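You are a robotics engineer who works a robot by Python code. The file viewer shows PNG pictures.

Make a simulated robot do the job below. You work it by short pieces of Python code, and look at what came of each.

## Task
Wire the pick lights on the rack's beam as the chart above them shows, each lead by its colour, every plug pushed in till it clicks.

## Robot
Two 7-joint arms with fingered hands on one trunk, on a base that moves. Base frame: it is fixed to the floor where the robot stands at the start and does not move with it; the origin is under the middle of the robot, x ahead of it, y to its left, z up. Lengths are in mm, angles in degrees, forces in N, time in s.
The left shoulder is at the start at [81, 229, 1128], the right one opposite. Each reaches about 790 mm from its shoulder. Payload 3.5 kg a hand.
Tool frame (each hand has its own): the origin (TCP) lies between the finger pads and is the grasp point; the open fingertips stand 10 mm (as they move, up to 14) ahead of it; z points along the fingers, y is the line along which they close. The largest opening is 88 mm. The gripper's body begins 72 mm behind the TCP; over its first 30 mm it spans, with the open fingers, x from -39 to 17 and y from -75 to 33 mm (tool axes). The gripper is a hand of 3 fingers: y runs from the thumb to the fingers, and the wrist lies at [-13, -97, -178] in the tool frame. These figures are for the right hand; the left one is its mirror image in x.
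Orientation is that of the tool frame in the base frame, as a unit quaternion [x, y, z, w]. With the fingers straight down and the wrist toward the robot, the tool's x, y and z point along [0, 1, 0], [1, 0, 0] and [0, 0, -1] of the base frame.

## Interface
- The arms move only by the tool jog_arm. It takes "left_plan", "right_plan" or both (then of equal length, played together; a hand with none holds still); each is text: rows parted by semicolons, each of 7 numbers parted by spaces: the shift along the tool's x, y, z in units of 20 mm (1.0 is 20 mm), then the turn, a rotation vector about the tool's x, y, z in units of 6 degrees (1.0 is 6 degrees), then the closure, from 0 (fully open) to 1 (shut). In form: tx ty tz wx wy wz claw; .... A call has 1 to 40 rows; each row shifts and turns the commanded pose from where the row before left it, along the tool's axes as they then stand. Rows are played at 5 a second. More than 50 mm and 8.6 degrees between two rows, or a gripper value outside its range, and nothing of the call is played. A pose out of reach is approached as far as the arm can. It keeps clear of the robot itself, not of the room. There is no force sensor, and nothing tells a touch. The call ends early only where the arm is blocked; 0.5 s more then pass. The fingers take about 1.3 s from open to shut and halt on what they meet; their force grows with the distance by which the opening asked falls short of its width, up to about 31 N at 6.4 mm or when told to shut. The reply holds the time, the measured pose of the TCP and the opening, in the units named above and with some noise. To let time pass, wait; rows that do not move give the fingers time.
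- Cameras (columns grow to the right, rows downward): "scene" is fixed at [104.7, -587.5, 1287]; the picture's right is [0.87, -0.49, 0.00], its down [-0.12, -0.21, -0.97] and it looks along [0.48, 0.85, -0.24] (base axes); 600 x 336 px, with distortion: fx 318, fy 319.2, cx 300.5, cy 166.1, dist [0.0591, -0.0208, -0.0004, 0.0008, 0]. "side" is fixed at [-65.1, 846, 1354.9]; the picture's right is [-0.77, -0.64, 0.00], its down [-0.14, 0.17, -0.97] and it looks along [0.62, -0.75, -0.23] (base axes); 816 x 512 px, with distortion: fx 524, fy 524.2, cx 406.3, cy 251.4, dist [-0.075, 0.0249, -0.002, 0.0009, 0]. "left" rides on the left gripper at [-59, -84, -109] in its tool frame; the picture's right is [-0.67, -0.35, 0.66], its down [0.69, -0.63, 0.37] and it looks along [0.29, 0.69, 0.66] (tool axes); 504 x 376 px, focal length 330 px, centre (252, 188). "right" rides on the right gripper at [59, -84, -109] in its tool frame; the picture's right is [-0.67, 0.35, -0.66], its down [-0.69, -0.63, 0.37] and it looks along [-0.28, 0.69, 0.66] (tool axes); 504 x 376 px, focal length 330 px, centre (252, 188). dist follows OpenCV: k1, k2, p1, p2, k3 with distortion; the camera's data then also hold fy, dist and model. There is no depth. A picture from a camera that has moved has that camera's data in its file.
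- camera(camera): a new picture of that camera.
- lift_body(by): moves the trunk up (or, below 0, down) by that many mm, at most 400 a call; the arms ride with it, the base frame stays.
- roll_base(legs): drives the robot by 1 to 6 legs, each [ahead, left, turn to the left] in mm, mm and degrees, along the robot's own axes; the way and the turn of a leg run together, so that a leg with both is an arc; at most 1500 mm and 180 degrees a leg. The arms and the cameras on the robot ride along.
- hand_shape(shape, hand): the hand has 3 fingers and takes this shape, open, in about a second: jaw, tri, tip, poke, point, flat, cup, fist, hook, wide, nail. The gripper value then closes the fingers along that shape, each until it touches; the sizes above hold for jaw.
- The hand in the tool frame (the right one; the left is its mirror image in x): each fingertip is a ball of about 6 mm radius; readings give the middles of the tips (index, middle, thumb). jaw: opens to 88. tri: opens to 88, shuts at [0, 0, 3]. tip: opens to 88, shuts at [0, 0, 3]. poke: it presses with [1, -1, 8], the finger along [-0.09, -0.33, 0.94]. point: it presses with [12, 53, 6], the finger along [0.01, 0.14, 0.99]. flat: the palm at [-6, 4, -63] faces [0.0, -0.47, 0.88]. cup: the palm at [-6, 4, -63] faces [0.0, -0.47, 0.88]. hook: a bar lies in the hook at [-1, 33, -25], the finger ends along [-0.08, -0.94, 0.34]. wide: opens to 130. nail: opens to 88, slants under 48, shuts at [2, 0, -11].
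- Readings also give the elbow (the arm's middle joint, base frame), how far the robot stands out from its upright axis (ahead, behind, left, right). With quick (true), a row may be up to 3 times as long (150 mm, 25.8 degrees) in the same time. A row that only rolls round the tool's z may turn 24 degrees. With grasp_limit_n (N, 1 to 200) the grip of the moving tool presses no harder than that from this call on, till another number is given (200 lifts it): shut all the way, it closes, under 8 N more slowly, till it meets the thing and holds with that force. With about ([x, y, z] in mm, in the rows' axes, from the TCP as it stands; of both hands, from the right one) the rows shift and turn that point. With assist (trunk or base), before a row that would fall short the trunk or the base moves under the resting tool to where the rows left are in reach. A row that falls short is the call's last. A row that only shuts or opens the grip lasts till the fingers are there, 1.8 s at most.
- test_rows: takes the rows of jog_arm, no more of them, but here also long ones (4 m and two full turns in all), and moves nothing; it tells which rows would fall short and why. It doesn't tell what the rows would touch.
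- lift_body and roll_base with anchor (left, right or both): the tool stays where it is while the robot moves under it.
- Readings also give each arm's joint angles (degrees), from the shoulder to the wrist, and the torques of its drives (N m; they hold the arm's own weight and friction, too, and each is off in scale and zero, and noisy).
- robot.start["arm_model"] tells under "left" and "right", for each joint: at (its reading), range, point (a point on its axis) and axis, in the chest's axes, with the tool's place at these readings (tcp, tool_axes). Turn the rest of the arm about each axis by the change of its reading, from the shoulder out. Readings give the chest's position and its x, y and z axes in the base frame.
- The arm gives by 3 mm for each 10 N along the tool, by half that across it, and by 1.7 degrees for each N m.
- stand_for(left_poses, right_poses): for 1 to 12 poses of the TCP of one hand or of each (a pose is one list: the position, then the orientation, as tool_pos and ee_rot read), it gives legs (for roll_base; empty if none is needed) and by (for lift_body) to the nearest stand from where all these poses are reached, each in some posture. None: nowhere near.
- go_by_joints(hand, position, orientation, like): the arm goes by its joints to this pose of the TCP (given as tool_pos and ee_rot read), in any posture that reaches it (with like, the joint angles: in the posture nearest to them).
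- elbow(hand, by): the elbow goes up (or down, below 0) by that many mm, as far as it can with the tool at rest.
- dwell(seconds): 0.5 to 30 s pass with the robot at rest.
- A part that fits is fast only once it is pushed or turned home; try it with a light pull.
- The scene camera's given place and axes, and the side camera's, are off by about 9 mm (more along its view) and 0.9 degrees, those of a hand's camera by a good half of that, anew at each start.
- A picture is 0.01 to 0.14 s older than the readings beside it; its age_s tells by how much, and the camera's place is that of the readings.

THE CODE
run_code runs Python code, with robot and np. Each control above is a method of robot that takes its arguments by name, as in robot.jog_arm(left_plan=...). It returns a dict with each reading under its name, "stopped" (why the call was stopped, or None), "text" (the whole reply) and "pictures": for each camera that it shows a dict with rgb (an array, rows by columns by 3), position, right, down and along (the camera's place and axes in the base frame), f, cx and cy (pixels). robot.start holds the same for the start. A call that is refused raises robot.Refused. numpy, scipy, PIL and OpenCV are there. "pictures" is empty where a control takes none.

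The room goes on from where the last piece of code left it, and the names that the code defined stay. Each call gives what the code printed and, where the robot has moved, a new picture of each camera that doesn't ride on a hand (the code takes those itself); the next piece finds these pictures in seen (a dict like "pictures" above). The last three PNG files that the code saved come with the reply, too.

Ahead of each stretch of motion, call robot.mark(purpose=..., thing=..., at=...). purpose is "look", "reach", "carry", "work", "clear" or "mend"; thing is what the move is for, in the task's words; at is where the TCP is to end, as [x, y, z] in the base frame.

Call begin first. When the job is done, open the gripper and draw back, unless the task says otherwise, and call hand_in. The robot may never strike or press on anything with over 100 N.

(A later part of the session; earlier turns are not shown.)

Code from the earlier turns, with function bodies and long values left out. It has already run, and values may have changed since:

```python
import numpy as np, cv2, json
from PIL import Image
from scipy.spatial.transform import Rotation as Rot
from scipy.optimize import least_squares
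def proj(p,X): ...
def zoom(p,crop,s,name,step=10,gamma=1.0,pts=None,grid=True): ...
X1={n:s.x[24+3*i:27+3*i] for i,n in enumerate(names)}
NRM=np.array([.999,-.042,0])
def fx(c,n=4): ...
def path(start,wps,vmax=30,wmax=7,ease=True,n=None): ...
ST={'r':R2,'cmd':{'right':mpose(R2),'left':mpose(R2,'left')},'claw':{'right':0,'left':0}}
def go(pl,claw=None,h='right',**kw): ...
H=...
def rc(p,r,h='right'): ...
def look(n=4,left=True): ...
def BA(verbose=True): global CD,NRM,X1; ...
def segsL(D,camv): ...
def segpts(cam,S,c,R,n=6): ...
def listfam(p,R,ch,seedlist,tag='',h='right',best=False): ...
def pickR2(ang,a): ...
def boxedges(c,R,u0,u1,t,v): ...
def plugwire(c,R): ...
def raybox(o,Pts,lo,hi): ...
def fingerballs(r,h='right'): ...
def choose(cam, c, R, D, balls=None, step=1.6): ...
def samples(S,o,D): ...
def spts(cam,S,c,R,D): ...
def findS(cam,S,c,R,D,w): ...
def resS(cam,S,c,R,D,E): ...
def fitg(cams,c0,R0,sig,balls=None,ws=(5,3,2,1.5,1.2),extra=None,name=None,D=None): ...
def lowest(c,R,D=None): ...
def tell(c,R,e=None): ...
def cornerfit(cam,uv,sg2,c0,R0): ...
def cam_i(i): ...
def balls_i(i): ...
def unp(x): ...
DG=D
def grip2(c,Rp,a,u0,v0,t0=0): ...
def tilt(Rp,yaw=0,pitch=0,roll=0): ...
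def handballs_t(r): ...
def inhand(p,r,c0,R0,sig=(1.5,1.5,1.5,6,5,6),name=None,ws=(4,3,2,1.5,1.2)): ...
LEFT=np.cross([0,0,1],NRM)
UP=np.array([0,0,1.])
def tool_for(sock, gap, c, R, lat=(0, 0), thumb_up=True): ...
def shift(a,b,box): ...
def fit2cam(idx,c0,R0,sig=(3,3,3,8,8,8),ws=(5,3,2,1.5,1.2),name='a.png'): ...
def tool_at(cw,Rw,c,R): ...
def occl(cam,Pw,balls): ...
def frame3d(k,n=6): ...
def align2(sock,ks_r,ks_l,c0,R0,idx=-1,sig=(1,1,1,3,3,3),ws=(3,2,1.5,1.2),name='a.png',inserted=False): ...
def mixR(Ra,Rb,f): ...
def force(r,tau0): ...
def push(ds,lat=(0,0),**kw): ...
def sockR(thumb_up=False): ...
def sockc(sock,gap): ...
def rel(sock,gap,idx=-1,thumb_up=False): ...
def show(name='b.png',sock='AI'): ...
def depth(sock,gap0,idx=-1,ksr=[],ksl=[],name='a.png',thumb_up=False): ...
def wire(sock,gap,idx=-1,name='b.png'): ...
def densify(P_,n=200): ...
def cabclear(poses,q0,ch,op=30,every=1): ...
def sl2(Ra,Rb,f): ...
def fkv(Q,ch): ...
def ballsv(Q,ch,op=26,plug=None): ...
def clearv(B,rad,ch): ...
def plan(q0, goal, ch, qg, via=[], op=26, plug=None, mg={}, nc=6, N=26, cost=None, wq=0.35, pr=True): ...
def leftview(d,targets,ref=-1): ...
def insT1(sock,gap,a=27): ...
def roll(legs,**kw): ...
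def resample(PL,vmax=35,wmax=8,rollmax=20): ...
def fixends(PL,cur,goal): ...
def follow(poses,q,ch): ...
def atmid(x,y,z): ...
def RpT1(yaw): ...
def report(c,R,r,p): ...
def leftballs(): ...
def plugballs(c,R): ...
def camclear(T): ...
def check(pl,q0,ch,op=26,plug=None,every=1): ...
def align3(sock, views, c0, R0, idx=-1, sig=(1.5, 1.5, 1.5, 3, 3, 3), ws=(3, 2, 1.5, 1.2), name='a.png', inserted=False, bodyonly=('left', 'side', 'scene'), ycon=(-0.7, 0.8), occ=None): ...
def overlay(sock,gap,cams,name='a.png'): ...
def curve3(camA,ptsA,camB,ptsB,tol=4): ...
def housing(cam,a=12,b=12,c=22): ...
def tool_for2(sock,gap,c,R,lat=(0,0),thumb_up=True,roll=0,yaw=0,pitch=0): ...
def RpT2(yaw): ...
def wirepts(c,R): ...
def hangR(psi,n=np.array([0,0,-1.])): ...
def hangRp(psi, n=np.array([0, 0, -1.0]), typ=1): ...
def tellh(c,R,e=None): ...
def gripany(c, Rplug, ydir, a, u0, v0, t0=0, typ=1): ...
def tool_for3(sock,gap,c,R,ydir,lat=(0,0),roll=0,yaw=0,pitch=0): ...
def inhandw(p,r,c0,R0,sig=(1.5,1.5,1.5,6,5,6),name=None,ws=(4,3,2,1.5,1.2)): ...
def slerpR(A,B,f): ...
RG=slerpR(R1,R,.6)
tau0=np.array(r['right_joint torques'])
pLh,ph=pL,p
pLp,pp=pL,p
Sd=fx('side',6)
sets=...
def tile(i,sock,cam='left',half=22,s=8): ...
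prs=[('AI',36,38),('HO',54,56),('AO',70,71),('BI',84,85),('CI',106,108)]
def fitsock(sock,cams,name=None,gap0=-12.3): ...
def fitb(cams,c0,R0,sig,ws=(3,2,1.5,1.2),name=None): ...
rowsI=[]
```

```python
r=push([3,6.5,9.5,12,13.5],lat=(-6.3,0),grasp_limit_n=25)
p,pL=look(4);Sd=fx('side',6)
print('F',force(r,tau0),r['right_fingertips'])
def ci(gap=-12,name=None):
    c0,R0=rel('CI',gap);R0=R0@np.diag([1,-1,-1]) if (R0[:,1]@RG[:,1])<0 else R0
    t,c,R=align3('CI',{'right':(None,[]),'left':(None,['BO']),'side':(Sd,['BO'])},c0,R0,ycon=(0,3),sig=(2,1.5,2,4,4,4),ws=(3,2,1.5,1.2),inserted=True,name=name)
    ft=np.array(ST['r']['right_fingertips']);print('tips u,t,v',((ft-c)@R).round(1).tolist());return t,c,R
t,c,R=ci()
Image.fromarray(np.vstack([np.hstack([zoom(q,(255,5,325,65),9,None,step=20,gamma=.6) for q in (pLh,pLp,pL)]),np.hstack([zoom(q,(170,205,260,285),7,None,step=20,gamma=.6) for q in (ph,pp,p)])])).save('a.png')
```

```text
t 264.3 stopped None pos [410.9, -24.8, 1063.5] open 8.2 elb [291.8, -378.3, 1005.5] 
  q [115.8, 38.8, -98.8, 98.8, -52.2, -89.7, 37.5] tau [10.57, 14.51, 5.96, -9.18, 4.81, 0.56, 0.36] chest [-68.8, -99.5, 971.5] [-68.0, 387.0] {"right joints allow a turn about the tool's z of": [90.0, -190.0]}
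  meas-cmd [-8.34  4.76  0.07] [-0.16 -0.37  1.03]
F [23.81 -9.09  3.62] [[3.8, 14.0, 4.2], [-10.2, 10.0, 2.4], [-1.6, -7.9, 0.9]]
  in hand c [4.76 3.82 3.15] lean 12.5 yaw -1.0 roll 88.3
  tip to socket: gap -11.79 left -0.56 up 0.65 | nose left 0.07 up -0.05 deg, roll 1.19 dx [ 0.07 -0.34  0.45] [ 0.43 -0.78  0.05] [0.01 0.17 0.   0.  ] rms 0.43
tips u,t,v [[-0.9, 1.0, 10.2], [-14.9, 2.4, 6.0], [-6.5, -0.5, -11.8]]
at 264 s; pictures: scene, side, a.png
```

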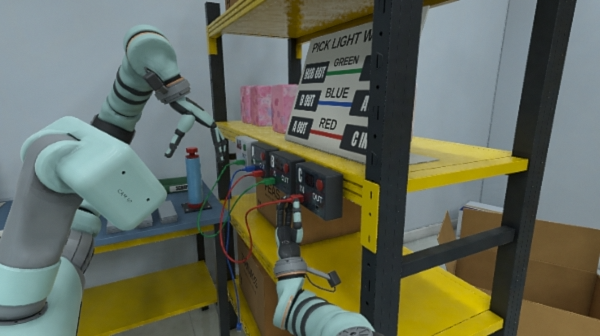

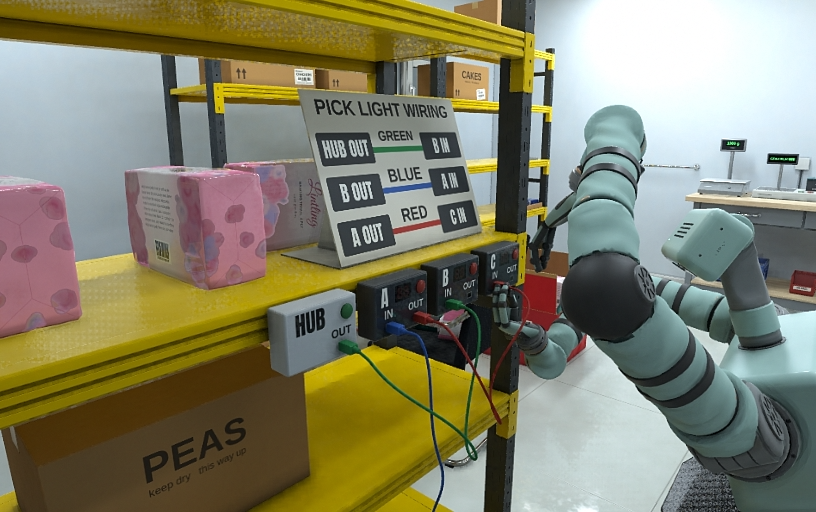

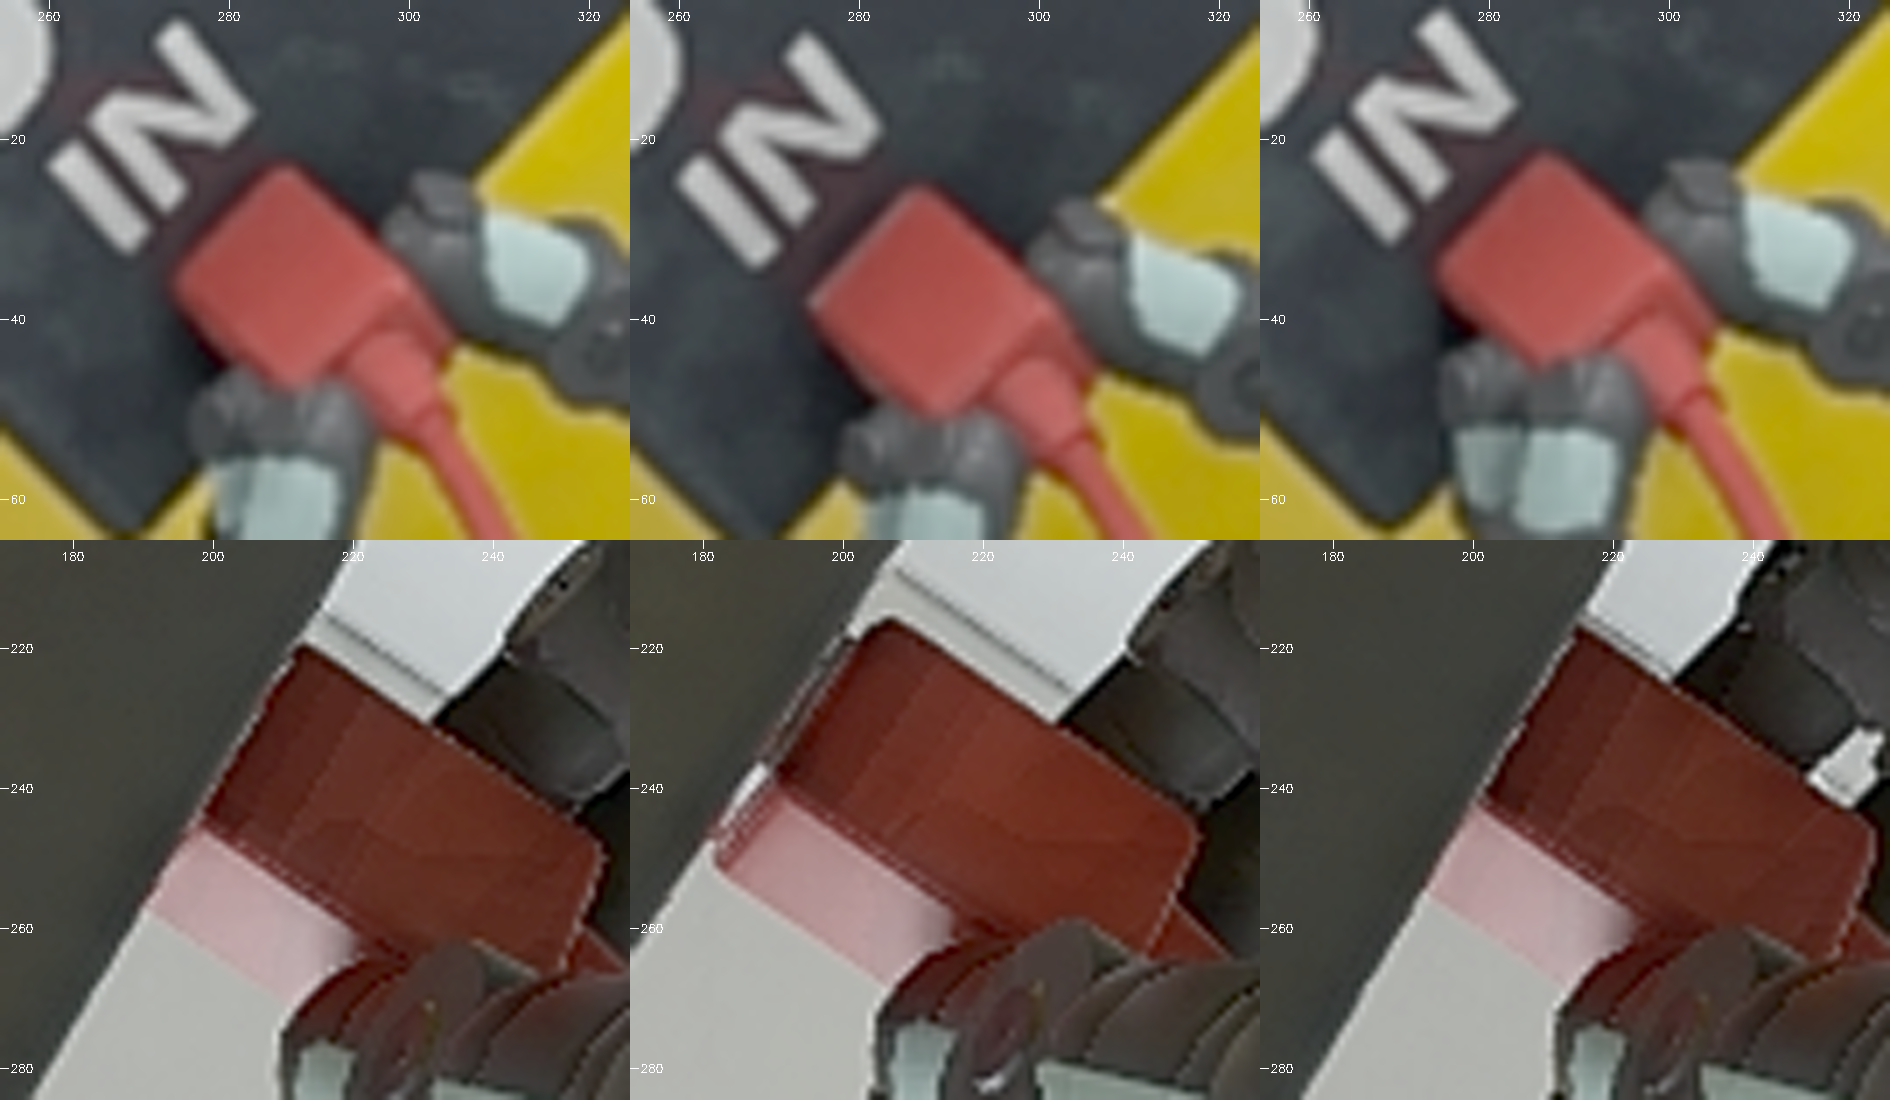

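```python
pLh2,ph2=pL,p
r=push([-5,-10,-14,-16.5,-17.5],lat=(6.5,-.3))
p,pL=look(4);Sd=fx('side',6)
print('F',force(r,tau0),r['right_fingertips'])
t,c,R=ci()
Image.fromarray(np.vstack([np.hstack([zoom(q,(255,5,325,65),9,None,step=20,gamma=.6) for q in (pLh2,pLp,pL)]),np.hstack([zoom(q,(170,205,260,285),7,None,step=20,gamma=.6) for q in (ph2,pp,p)])])).save('a.png')
```

```text
t 265.5 stopped None pos [405.0, -23.4, 1061.7] open 7.8 elb [291.8, -378.3, 1005.5] 
  q [116.0, 38.7, -98.1, 101.4, -50.4, -89.5, 33.7] tau [14.74, 1.19, 6.15, 1.3, -1.27, -0.89, -0.23] chest [-60.9, -103.1, 969.4] [-68.0, 387.0] {"right joints allow a turn about the tool's z of": [90.0, -200.0]}
  meas-cmd [ 2.97 -1.06 -1.43] [-0.04  0.33 -0.03]
F [-6.73  0.22 -0.57] [[4.7, 14.1, 4.2], [-9.9, 9.3, 2.8], [0.5, -8.1, 2.8]]
  in hand c [8.11 3.27 4.22] lean 14.6 yaw -0.3 roll 87.3
  tip to socket: gap -11.82 left -0.68 up 0.42 | nose left -0.29 up 1.44 deg, roll 2.63 dx [ 0.82 -0.29  1.5 ] [ 0.6  -1.06  0.06] [0.04 0.16 0.   0.  ] rms 0.37
tips u,t,v [[-3.4, 0.3, 10.8], [-17.8, 2.9, 6.1], [-7.7, 1.1, -11.4]]
at 265 s; pictures: scene, side, a.png
```

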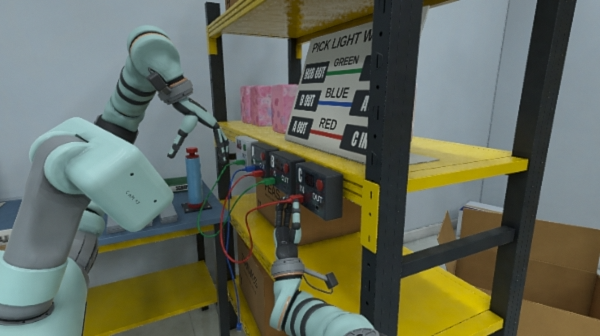

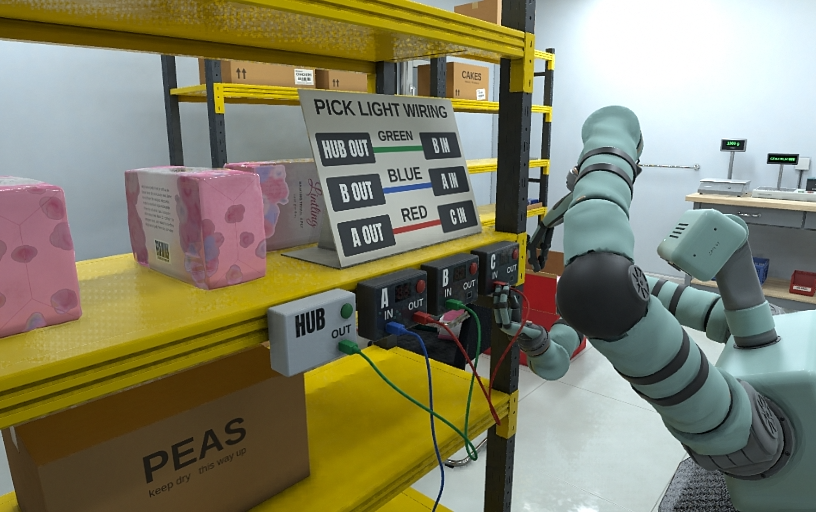

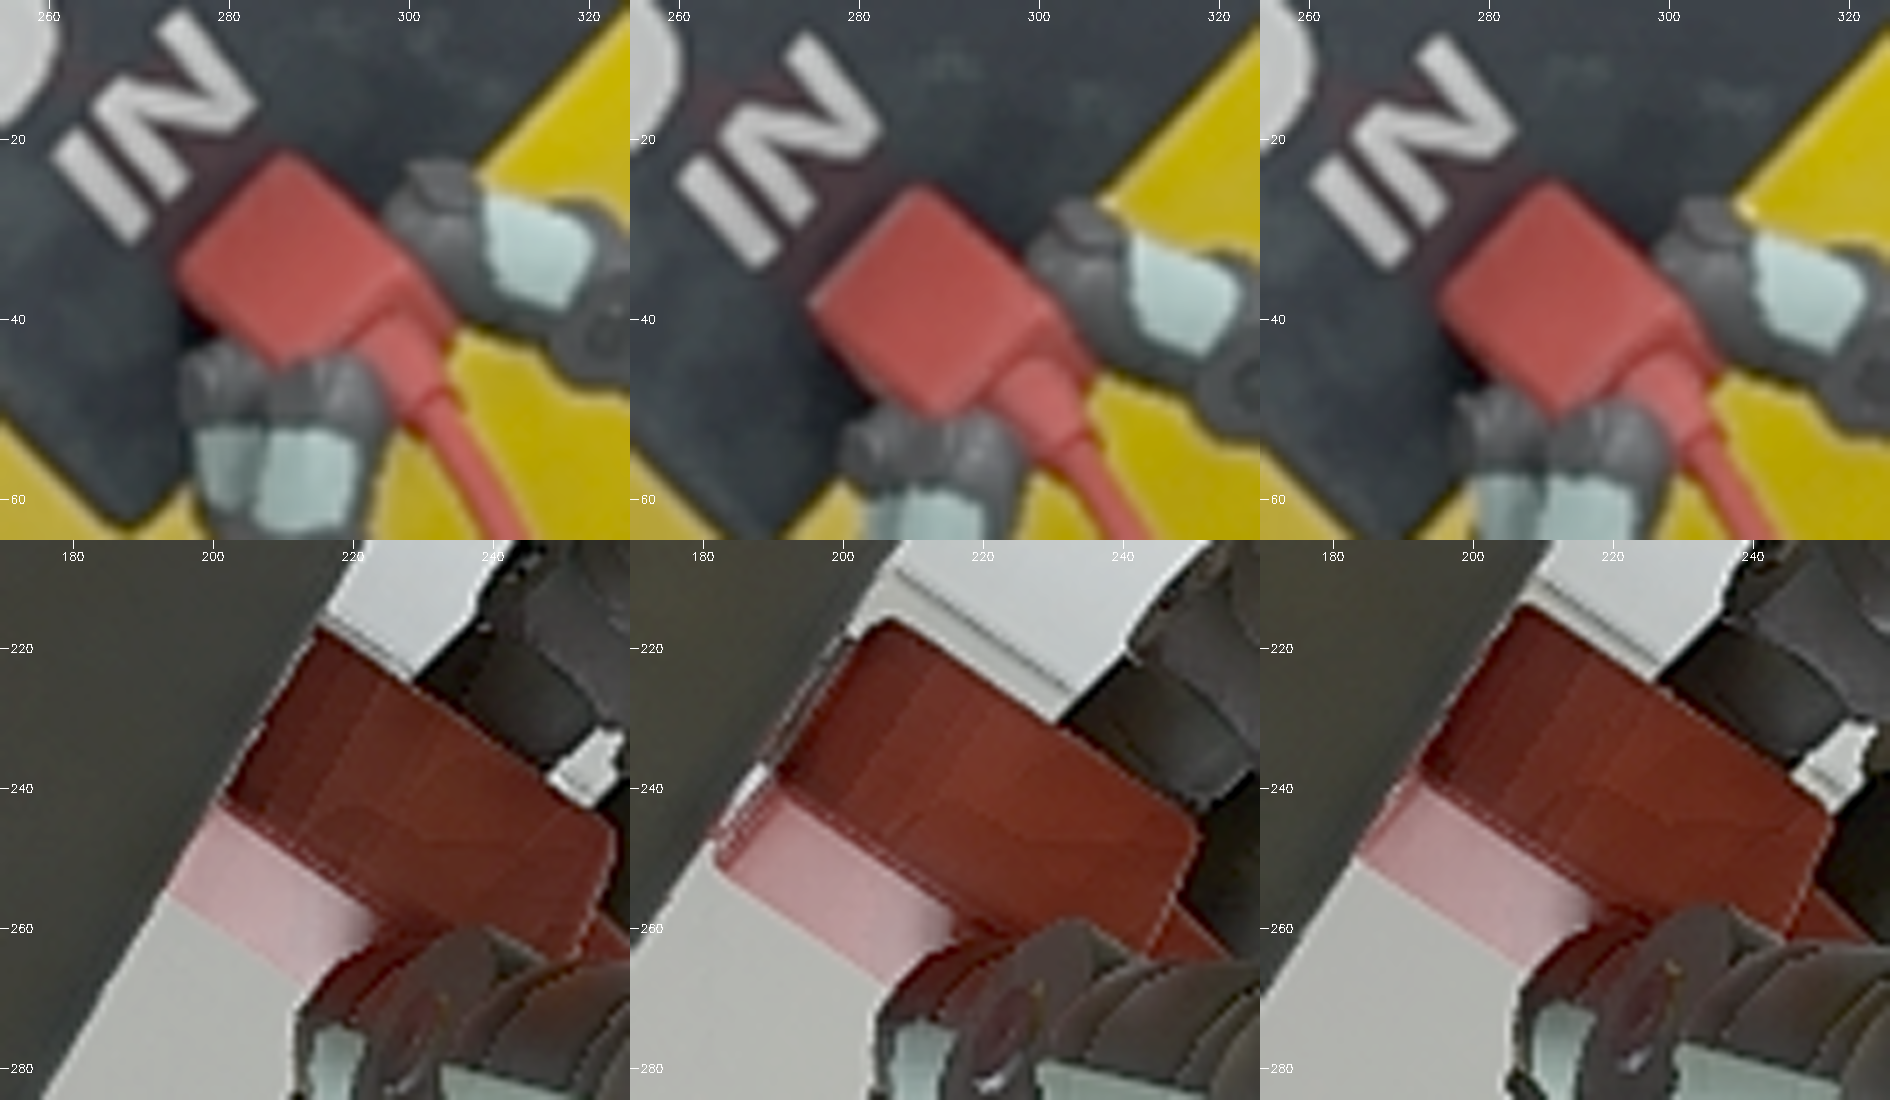

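```python
r=push([-1.5,-2.8],lat=(0,.3))
p,pL=look(4);Sd=fx('side',6)
print('F',force(r,tau0),r['right_fingertips'])
t,c,R=ci()
Image.fromarray(np.vstack([np.hstack([zoom(q,(255,5,325,65),9,None,step=20,gamma=.6) for q in (H[-2][2],pLp,pL)]),np.hstack([zoom(q,(170,205,260,285),7,None,step=20,gamma=.6) for q in (H[-2][0],pp,p)])])).save('a.png')
```

```text
t 266.3 stopped None pos [404.3, -23.2, 1063.0] open 7.8 elb [291.8, -378.3, 1005.5] 
  q [116.0, 38.8, -97.9, 102.1, -50.1, -89.6, 33.0] tau [15.1, 0.84, 6.29, 2.51, -2.01, -1.19, -0.3] chest [-60.4, -103.1, 969.4] [-68.0, 387.0] {"right joints allow a turn about the tool's z of": [90.0, -260.0]}
  meas-cmd [ 5.07 -0.98 -0.43] [-0.15  0.33 -0.01]
F [-10.21  -0.56  -0.96] [[4.7, 14.1, 4.2], [-9.9, 9.3, 2.8], [1.5, -8.2, 1.7]]
  in hand c [9.75 2.55 3.46] lean 14.9 yaw 0.6 roll 88.0
  tip to socket: gap -11.70 left -0.37 up 0.05 | nose left 0.61 up 1.58 deg, roll 1.74 dx [ 0.34 -0.42  0.93] [ 0.6  -1.04  0.  ] [0.07 0.16 0.   0.  ] rms 0.39
tips u,t,v [[-4.6, 1.6, 11.7], [-19.1, 4.2, 7.1], [-8.5, 0.8, -10.6]]
at 266 s; pictures: scene, side, a.png
```

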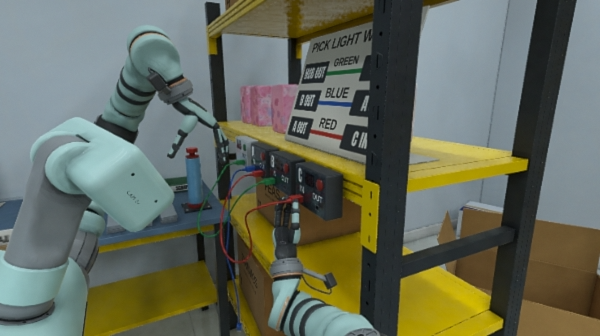

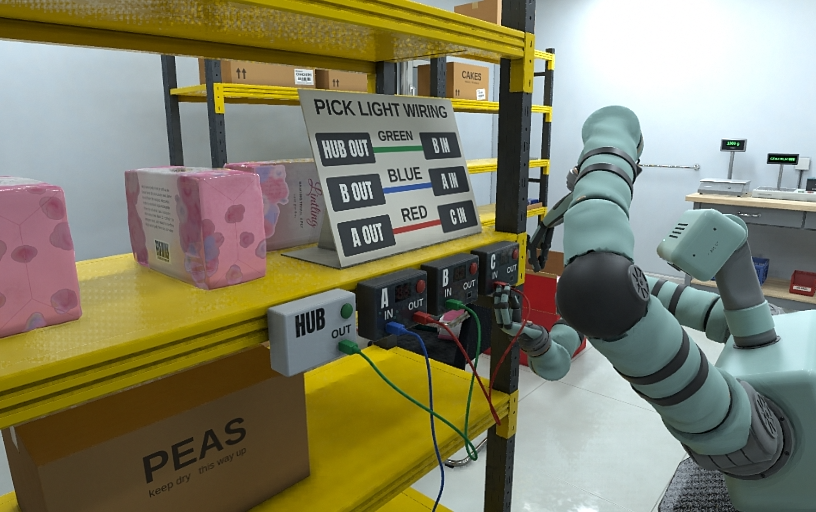

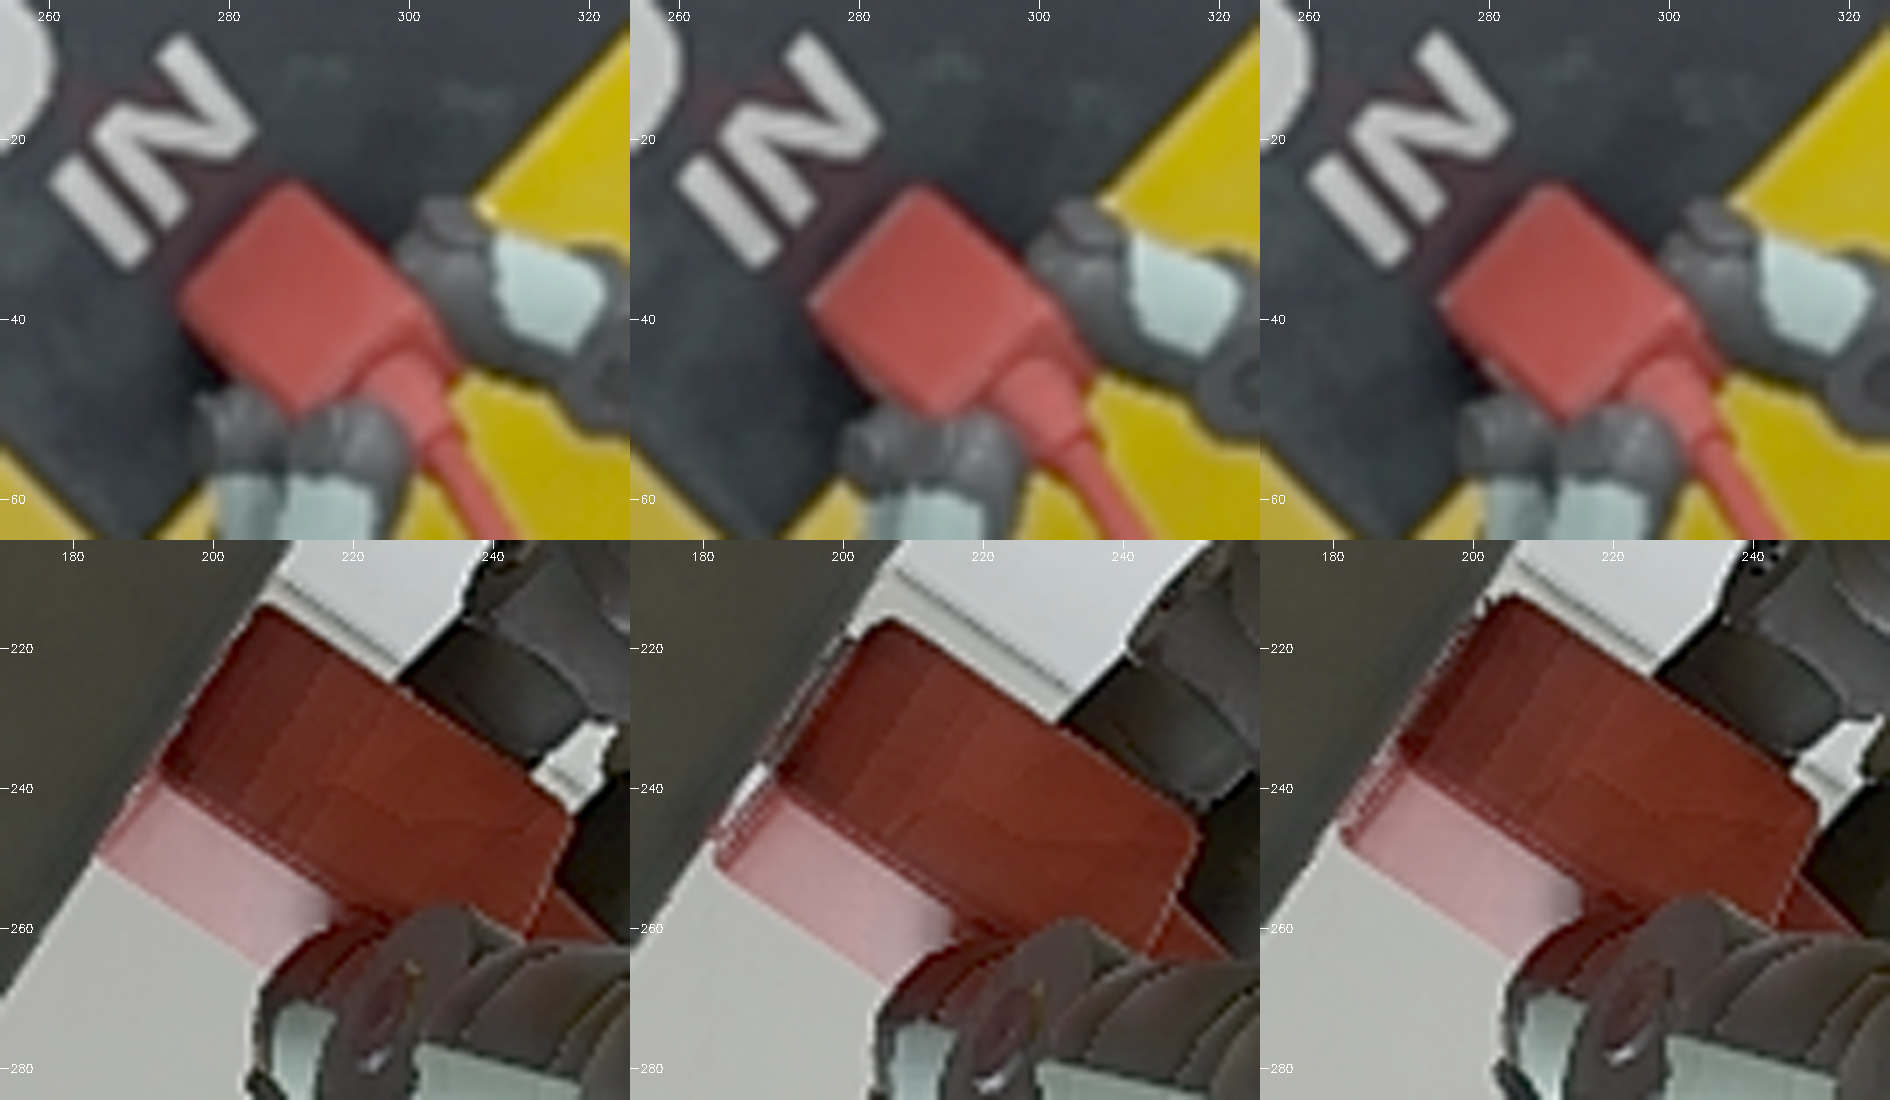

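```python
from scipy.ndimage import map_coordinates
def rect(i,sock,s=10,W=(-22,22,-22,26),off=(0,0)):
    p_,r_,pl_=H[i];cam=rc(pl_,r_,'left')
    ys=np.arange(W[1],W[0],-1/s);zs=np.arange(W[3],W[2],-1/s);Y,Z=np.meshgrid(ys+off[0],zs+off[1])
    P_=X1[sock]+Y[...,None]*LEFT+Z[...,None]*UP;U=proj(cam,P_.reshape(-1,3)).reshape(*Y.shape,2).astype(np.float32)
    d=cam['position']-X1[sock]
    return cv2.remap(cam['rgb'].astype(np.float32),U[...,0],U[...,1],cv2.INTER_CUBIC),(d[2]/-(d@NRM),(d@LEFT)/-(d@NRM))
ref,_=rect(95,'CI');g=lambda a:a[...,2].astype(np.float32)
def reg(i,sock):
    a,te=rect(i,sock);y0,y1,x0,x1=20,170,110,330
    W_=np.float32([[1,0,x0],[0,1,y0]]);cc,W_=cv2.findTransformECC(g(ref)[y0:y1,x0:x1].copy(),g(a),W_,cv2.MOTION_TRANSLATION,(3,80,1e-6),None,1);d=(W_[:,2]-[x0,y0])/10
    return rect(i,sock,off=(-d[0],-d[1]))+(d,cc)
out=[]
L=[(95,'CI'),(38,'AI'),(85,'BI'),(93,'BI'),(106,'CI'),(110,'CI'),(111,'CI'),(112,'CI'),(108,'CI'),(99,'CI')]
zs=np.arange(26,-22,-.1)
for i,sock in L:
    a,te,d,cc=reg(i,sock)
    k={'AI':[-1,0,1],'BI':[-1,1,0],'CI':[1,-1,0]}[sock];col=a@np.float32(k)
    x0,x1=(160,200) if i in(38,85) else (180,260)
    pr=col[:,x0:x1].mean(1);hi=pr[(zs<2)&(zs>0)].mean();lo=pr[(zs<10)&(zs>8.5)].mean();j=np.where((pr>(hi+lo)/2)&(zs<9))[0]
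    ze=zs[j[0]] if len(j) else np.nan
    print(i,sock,'tan',np.round(te,2),d,round(cc,3),'front top edge at z=%.2f'%ze,'=> gap %.2f'%((6.67-ze)/te[0]))
    b=(255*(a.clip(0,255)/255)**.6).astype(np.uint8)[:,40:400].copy();cv2.putText(b,f'{sock} {i}',(5,470),0,.7,(255,255,255),2);cv2.line(b,(0,193),(60,193),(255,255,0),1);cv2.line(b,(300,193),(360,193),(255,255,0),1);out.append(b)
Image.fromarray(np.vstack([np.hstack(out[:5]),np.hstack(out[5:])])).save('a.png')
```

```text
95 CI tan [0.88 0.08] [0. 0.] 1.0 front top edge at z=3.00 => gap 4.19
38 AI tan [ 1.22 -0.  ] [ 0.11 -0.7 ] 0.987 front top edge at z=5.40 => gap 1.04
85 BI tan [0.87 0.  ] [ 0.35 -1.47] 0.988 front top edge at z=5.10 => gap 1.81
93 BI tan [0.86 0.  ] [-0.   -1.09] 0.991 front top edge at z=5.20 => gap 1.71
106 CI tan [0.87 0.08] [0.1  0.27] 0.993 front top edge at z=5.80 => gap 1.00
110 CI tan [0.87 0.09] [-0.08 -0.18] 0.99 front top edge at z=5.90 => gap 0.89
111 CI tan [0.88 0.08] [-0.17  0.15] 0.99 front top edge at z=5.30 => gap 1.56
112 CI tan [0.88 0.08] [-0.22 -0.04] 0.99 front top edge at z=4.40 => gap 2.58
108 CI tan [0.88 0.08] [ 1.11 -0.16] 0.988 front top edge at z=4.00 => gap 3.03
99 CI tan [0.88 0.08] [0.1  0.14] 0.996 front top edge at z=2.50 => gap 4.76
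at 266 s; pictures: a.png
```

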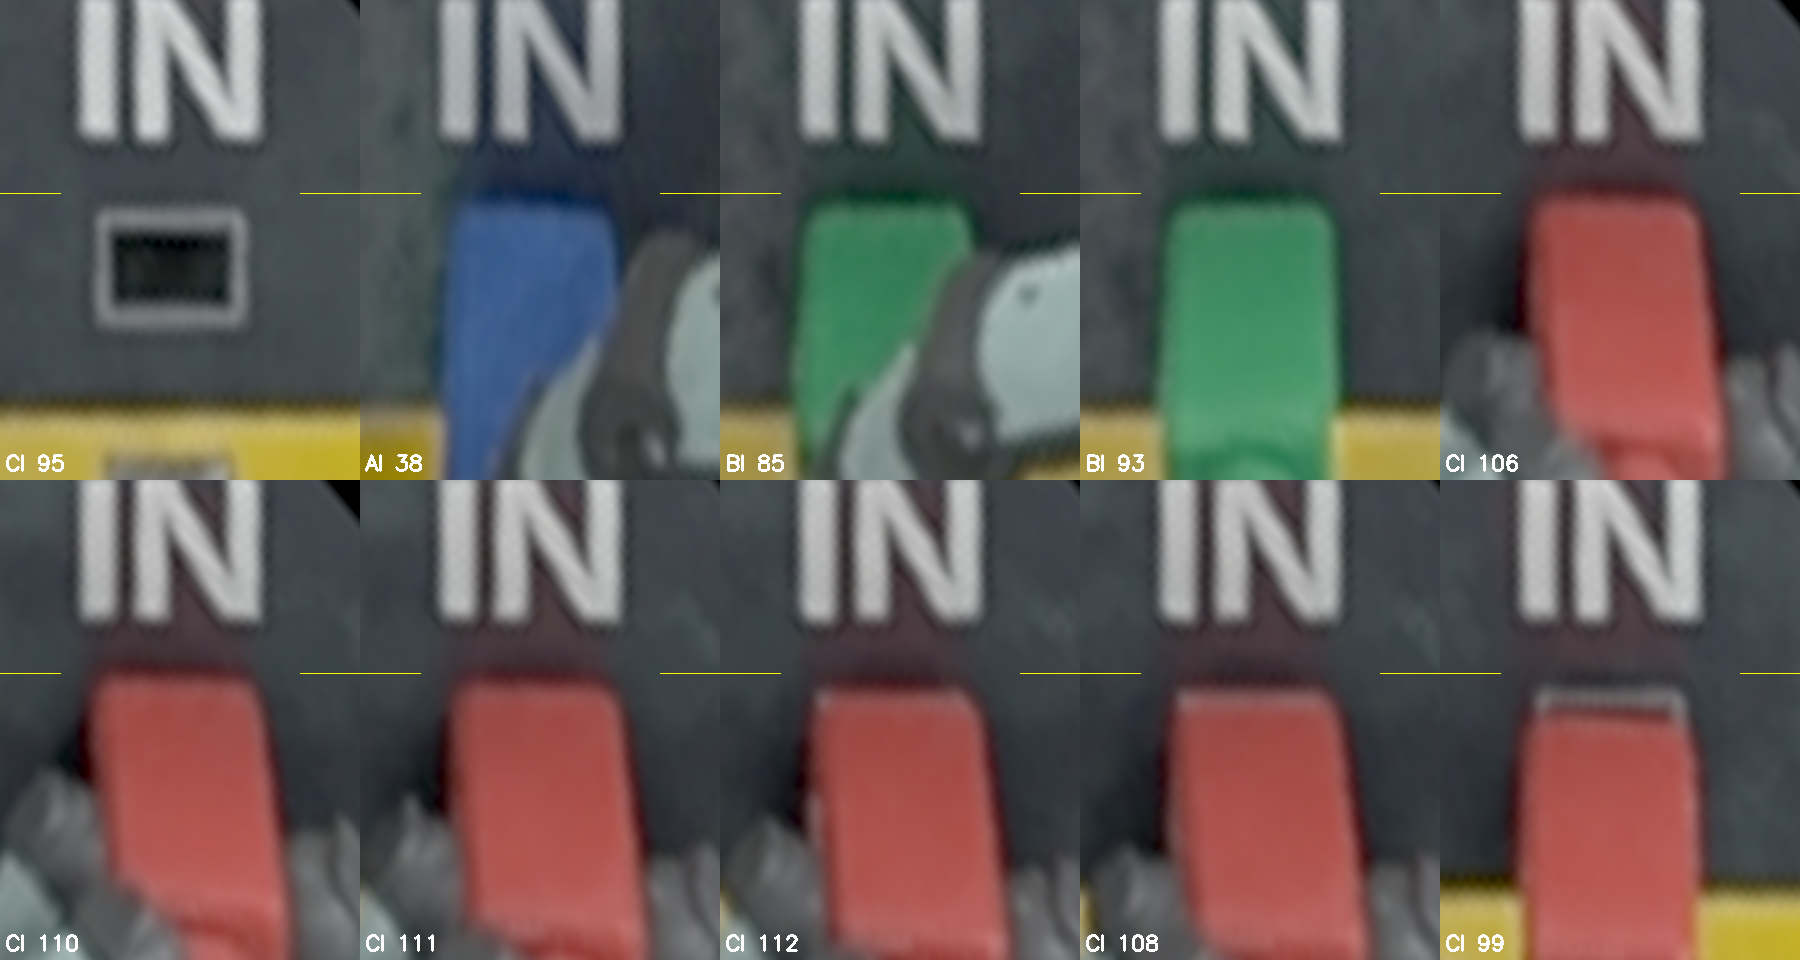

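```python
def edgez(i,sock,xs=(160,195)):
    a,te,d,cc=reg(i,sock);lum=a@np.float32([.3,.59,.11]);k={'AI':[-1,0,1],'BI':[-1,1,0],'CI':[1,-1,0]}[sock];col=a@np.float32(k);o=[]
    for im in (lum,col):
        pr=im[:,xs[0]:xs[1]].mean(1);gr=np.gradient(pr);m=(zs<8.5)&(zs>2);w=np.clip(gr*m-.6*(gr*m).max(),0,None);o.append((w*zs).sum()/w.sum())
    print(i,sock,'t=%.0f'%H[i][1]['time'],'tan %.2f'%te[0],round(cc,3),'edge z lum %.2f col %.2f'%tuple(o),'=> gap %.2f %.2f'%tuple((6.67-1.24*(1+te[0]-np.hypot(1,te[0]))-np.array(o))/te[0]))
    b=(255*(a.clip(0,255)/255)**.6).astype(np.uint8)[:,40:400].copy();cv2.putText(b,f'{sock} {i}',(5,470),0,.7,(255,255,255),2);cv2.line(b,(0,193),(60,193),(255,255,0),1);cv2.line(b,(300,193),(360,193),(255,255,0),1);return b
out=[]
for i,s_ in [(34,'AI'),(36,'AI'),(38,'AI'),(41,'AI'),(49,'AI'),(83,'BI'),(84,'BI'),(85,'BI'),(86,'BI'),(93,'BI'),(106,'CI'),(107,'CI'),(109,'CI'),(110,'CI'),(111,'CI')]:
    try: out.append(edgez(i,s_,(170,205) if s_=='CI' else (165,195)))
    except Exception as e: print(i,s_,'fail');out.append(np.zeros((480,360,3),np.uint8))
Image.fromarray(np.vstack([np.hstack(out[:5]),np.hstack(out[5:10]),np.hstack(out[10:])])).save('a.png')
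```

```text
34 AI t=122 tan 1.21 0.988 edge z lum 4.30 col 2.21 => gap 1.30 3.03
36 AI t=125 tan 1.20 0.985 edge z lum 6.14 col 6.03 => gap -0.22 -0.13
38 AI t=126 tan 1.22 0.987 edge z lum 5.44 col 5.52 => gap 0.36 0.29
41 AI t=138 tan 0.85 0.991 edge z lum 5.72 col 5.72 => gap 0.33 0.34
code201:4: RuntimeWarning: invalid value encountered in scalar divide
  pr=im[:,xs[0]:xs[1]].mean(1);gr=np.gradient(pr);m=(zs<8.5)&(zs>2);w=np.clip(gr*m-.6*(gr*m).max(),0,None);o.append((w*zs).sum()/w.sum())
49 AI t=154 tan 0.85 0.76 edge z lum 2.38 col nan => gap 4.26 nan
83 BI t=220 tan 0.86 0.984 edge z lum 5.01 col 2.40 => gap 1.15 4.18
84 BI t=224 tan 0.86 0.988 edge z lum 5.49 col 5.40 => gap 0.59 0.70
85 BI t=225 tan 0.87 0.988 edge z lum 5.27 col 5.17 => gap 0.84 0.95
86 BI t=231 tan 0.86 0.99 edge z lum 5.37 col 5.41 => gap 0.74 0.69
93 BI t=238 tan 0.86 0.991 edge z lum 5.35 col 5.36 => gap 0.75 0.74
106 CI t=260 tan 0.87 0.993 edge z lum 5.97 col 6.03 => gap 0.03 -0.04
107 CI t=261 tan 0.88 0.994 edge z lum 5.14 col 5.22 => gap 0.96 0.88
109 CI t=263 tan 0.87 0.991 edge z lum 4.86 col 4.22 => gap 1.30 2.03
110 CI t=264 tan 0.87 0.99 edge z lum 6.07 col 6.09 => gap -0.08 -0.11
111 CI t=266 tan 0.88 0.99 edge z lum 5.41 col 5.50 => gap 0.66 0.55
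at 266 s; pictures: a.png
```

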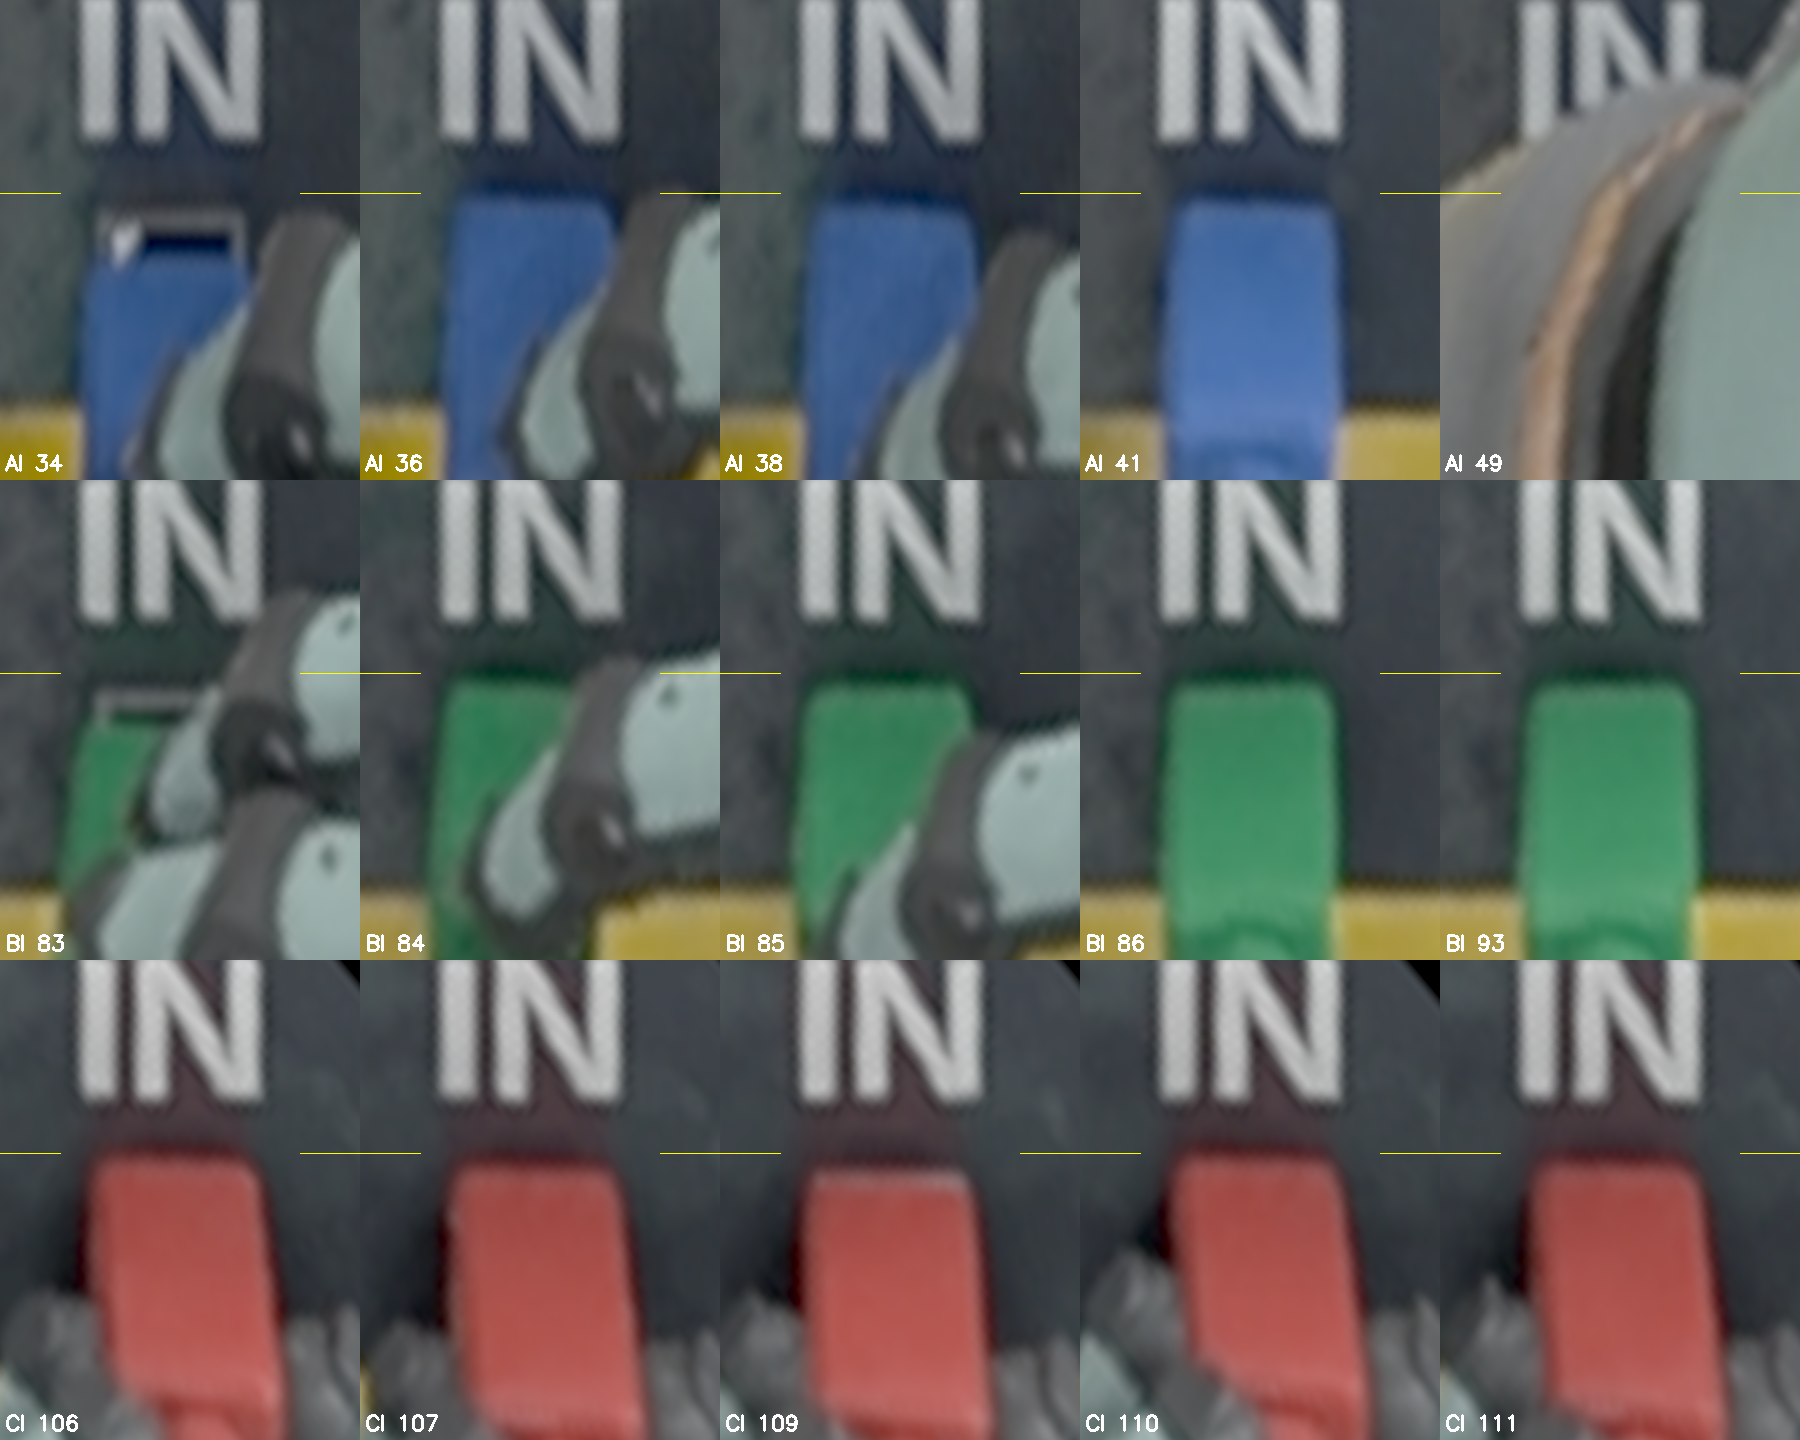

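```python
r=push([4.5,9.5,14,17.5,19.5],lat=(-6.2,0))
p,pL=look(4);Sd=fx('side',6)
print('F',force(r,tau0),r['right_fingertips'])
t,c,R=ci()
Image.fromarray(np.hstack([edgez(110,'CI',(170,205)),edgez(len(H)-1,'CI',(170,205))])).save('a.png')
```

```text
t 267.6 stopped None pos [408.7, -25.1, 1063.3] open 8.0 elb [293.5, -381.7, 1003.0] 
  q [115.2, 38.9, -98.0, 98.9, -52.9, -88.9, 36.7] tau [9.88, 13.33, 5.44, -8.17, 4.33, 0.48, 0.33] chest [-67.3, -100.8, 971.2] [-68.0, 387.0] {"right joints allow a turn about the tool's z of": [90.0, -190.0]}
  meas-cmd [-9.75  4.13 -0.13] [-0.05 -0.48  1.01]
F [21.01 -9.01  1.34] [[4.3, 15.3, 4.1], [-11.0, 10.2, 3.6], [-1.2, -6.8, 0.2]]
  in hand c [5.1  3.89 2.79] lean 13.8 yaw -0.5 roll 88.8
  tip to socket: gap -11.93 left -0.51 up 0.81 | nose left 0.49 up 1.32 deg, roll 1.02 dx [ 0.43 -0.21  1.08] [ 0.89 -0.26  0.46] [0.02 0.17 0.   0.  ] rms 0.43
tips u,t,v [[-0.6, 1.2, 11.4], [-15.5, 4.5, 6.3], [-6.6, -0.8, -10.8]]
110 CI t=264 tan 0.87 0.99 edge z lum 6.07 col 6.09 => gap -0.08 -0.11
113 CI t=268 tan 0.86 0.989 edge z lum 5.87 col 5.99 => gap 0.15 0.01
at 268 s; pictures: scene, side, a.png
```

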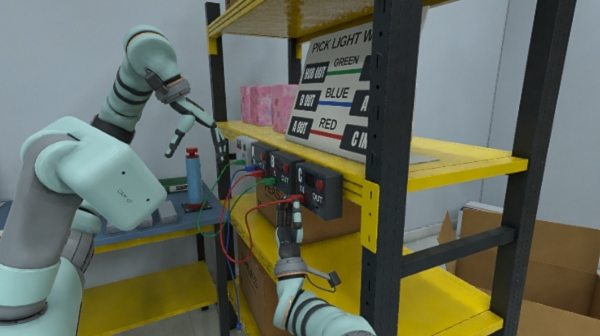

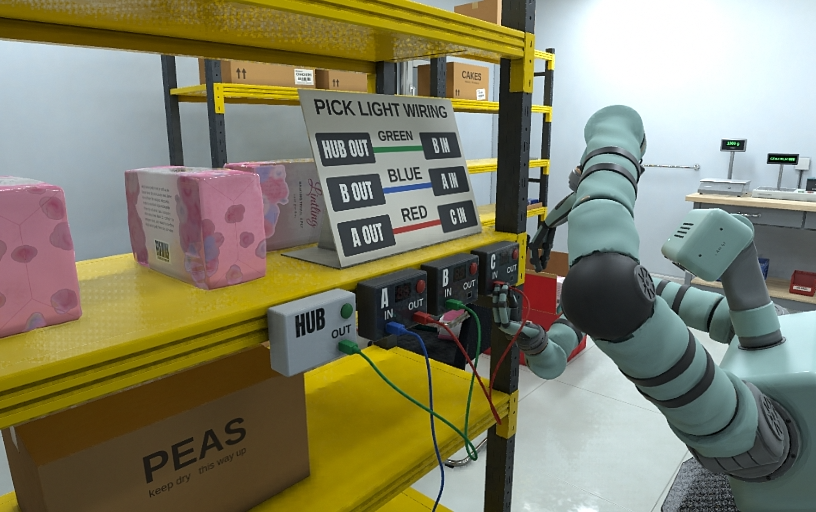

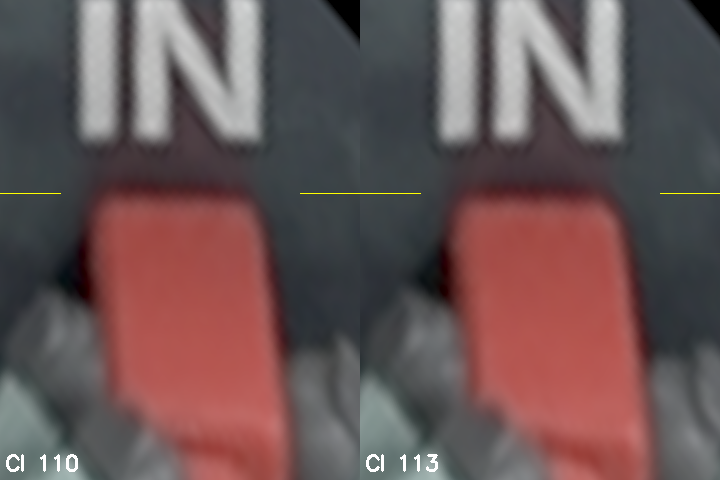

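```python
cur=ST['cmd']['right']
u1=(cur[0]-NRM*5+LEFT*2.7,cur[1]);u2=(cur[0]-NRM*9.8+LEFT*5.2,cur[1])
end=(u2[0]-u2[1][:,2]*34-NRM*12,u2[1])
pl=[u1,u2,u2]+path(u2,[(u2[0]-u2[1][:,2]*16-NRM*2,u2[1]),end],vmax=15)
robot.mark(purpose='clear',thing='red lead plug in C IN',at=end[0].round().tolist())
r=go(pl,[1,1]+[.66]*(len(pl)-2))
p,pL=look(4);Sd=fx('side',6);Sc=fx('scene',4)
b=edgez(len(H)-1,'CI',(170,240))
L=[];fitsock('CI',[rc(p,r),rc(pL,r,'left'),Sd],L)
Image.fromarray(np.hstack([b[:360]]+L)).save('a.png')
Image.fromarray(np.hstack([cv2.resize(p['rgb'],None,fx=1.8,fy=1.8,interpolation=cv2.INTER_CUBIC),cv2.resize(pL['rgb'],None,fx=1.8,fy=1.8,interpolation=cv2.INTER_CUBIC)])).save('b.png')
Image.fromarray(np.hstack([zoom(Sd,(330,270,570,512),4,None,step=20,gamma=.8)[:960],zoom(Sc,(190,144,330,336),5,None,step=20,gamma=.8)[:960]])).save('c.png')
```

```text
t 270.4 stopped None pos [389.1, -22.8, 1030.9] open 31.2 elb [293.8, -376.3, 985.6] 
  q [112.4, 37.1, -99.4, 102.6, -52.0, -92.9, 32.1] tau [13.35, 3.69, 5.62, -0.19, -0.16, -0.37, -0.04] chest [-63.4, -103.6, 969.7] [-68.0, 387.0] {"right joints allow a turn about the tool's z of": [90.0, -200.0]}
  meas-cmd [-0.15  0.01  0.6 ] [-0.02  0.1   0.2 ]
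114 CI t=270 tan 0.88 0.997 edge z lum 5.75 col 5.86 => gap 0.27 0.15
CI front face gap -0.08 left 0.52 up 0.01 | nose left -0.21 up 0.03 roll -1.72 0.29
at 270 s; pictures: scene, side, a.png, b.png, c.png
```

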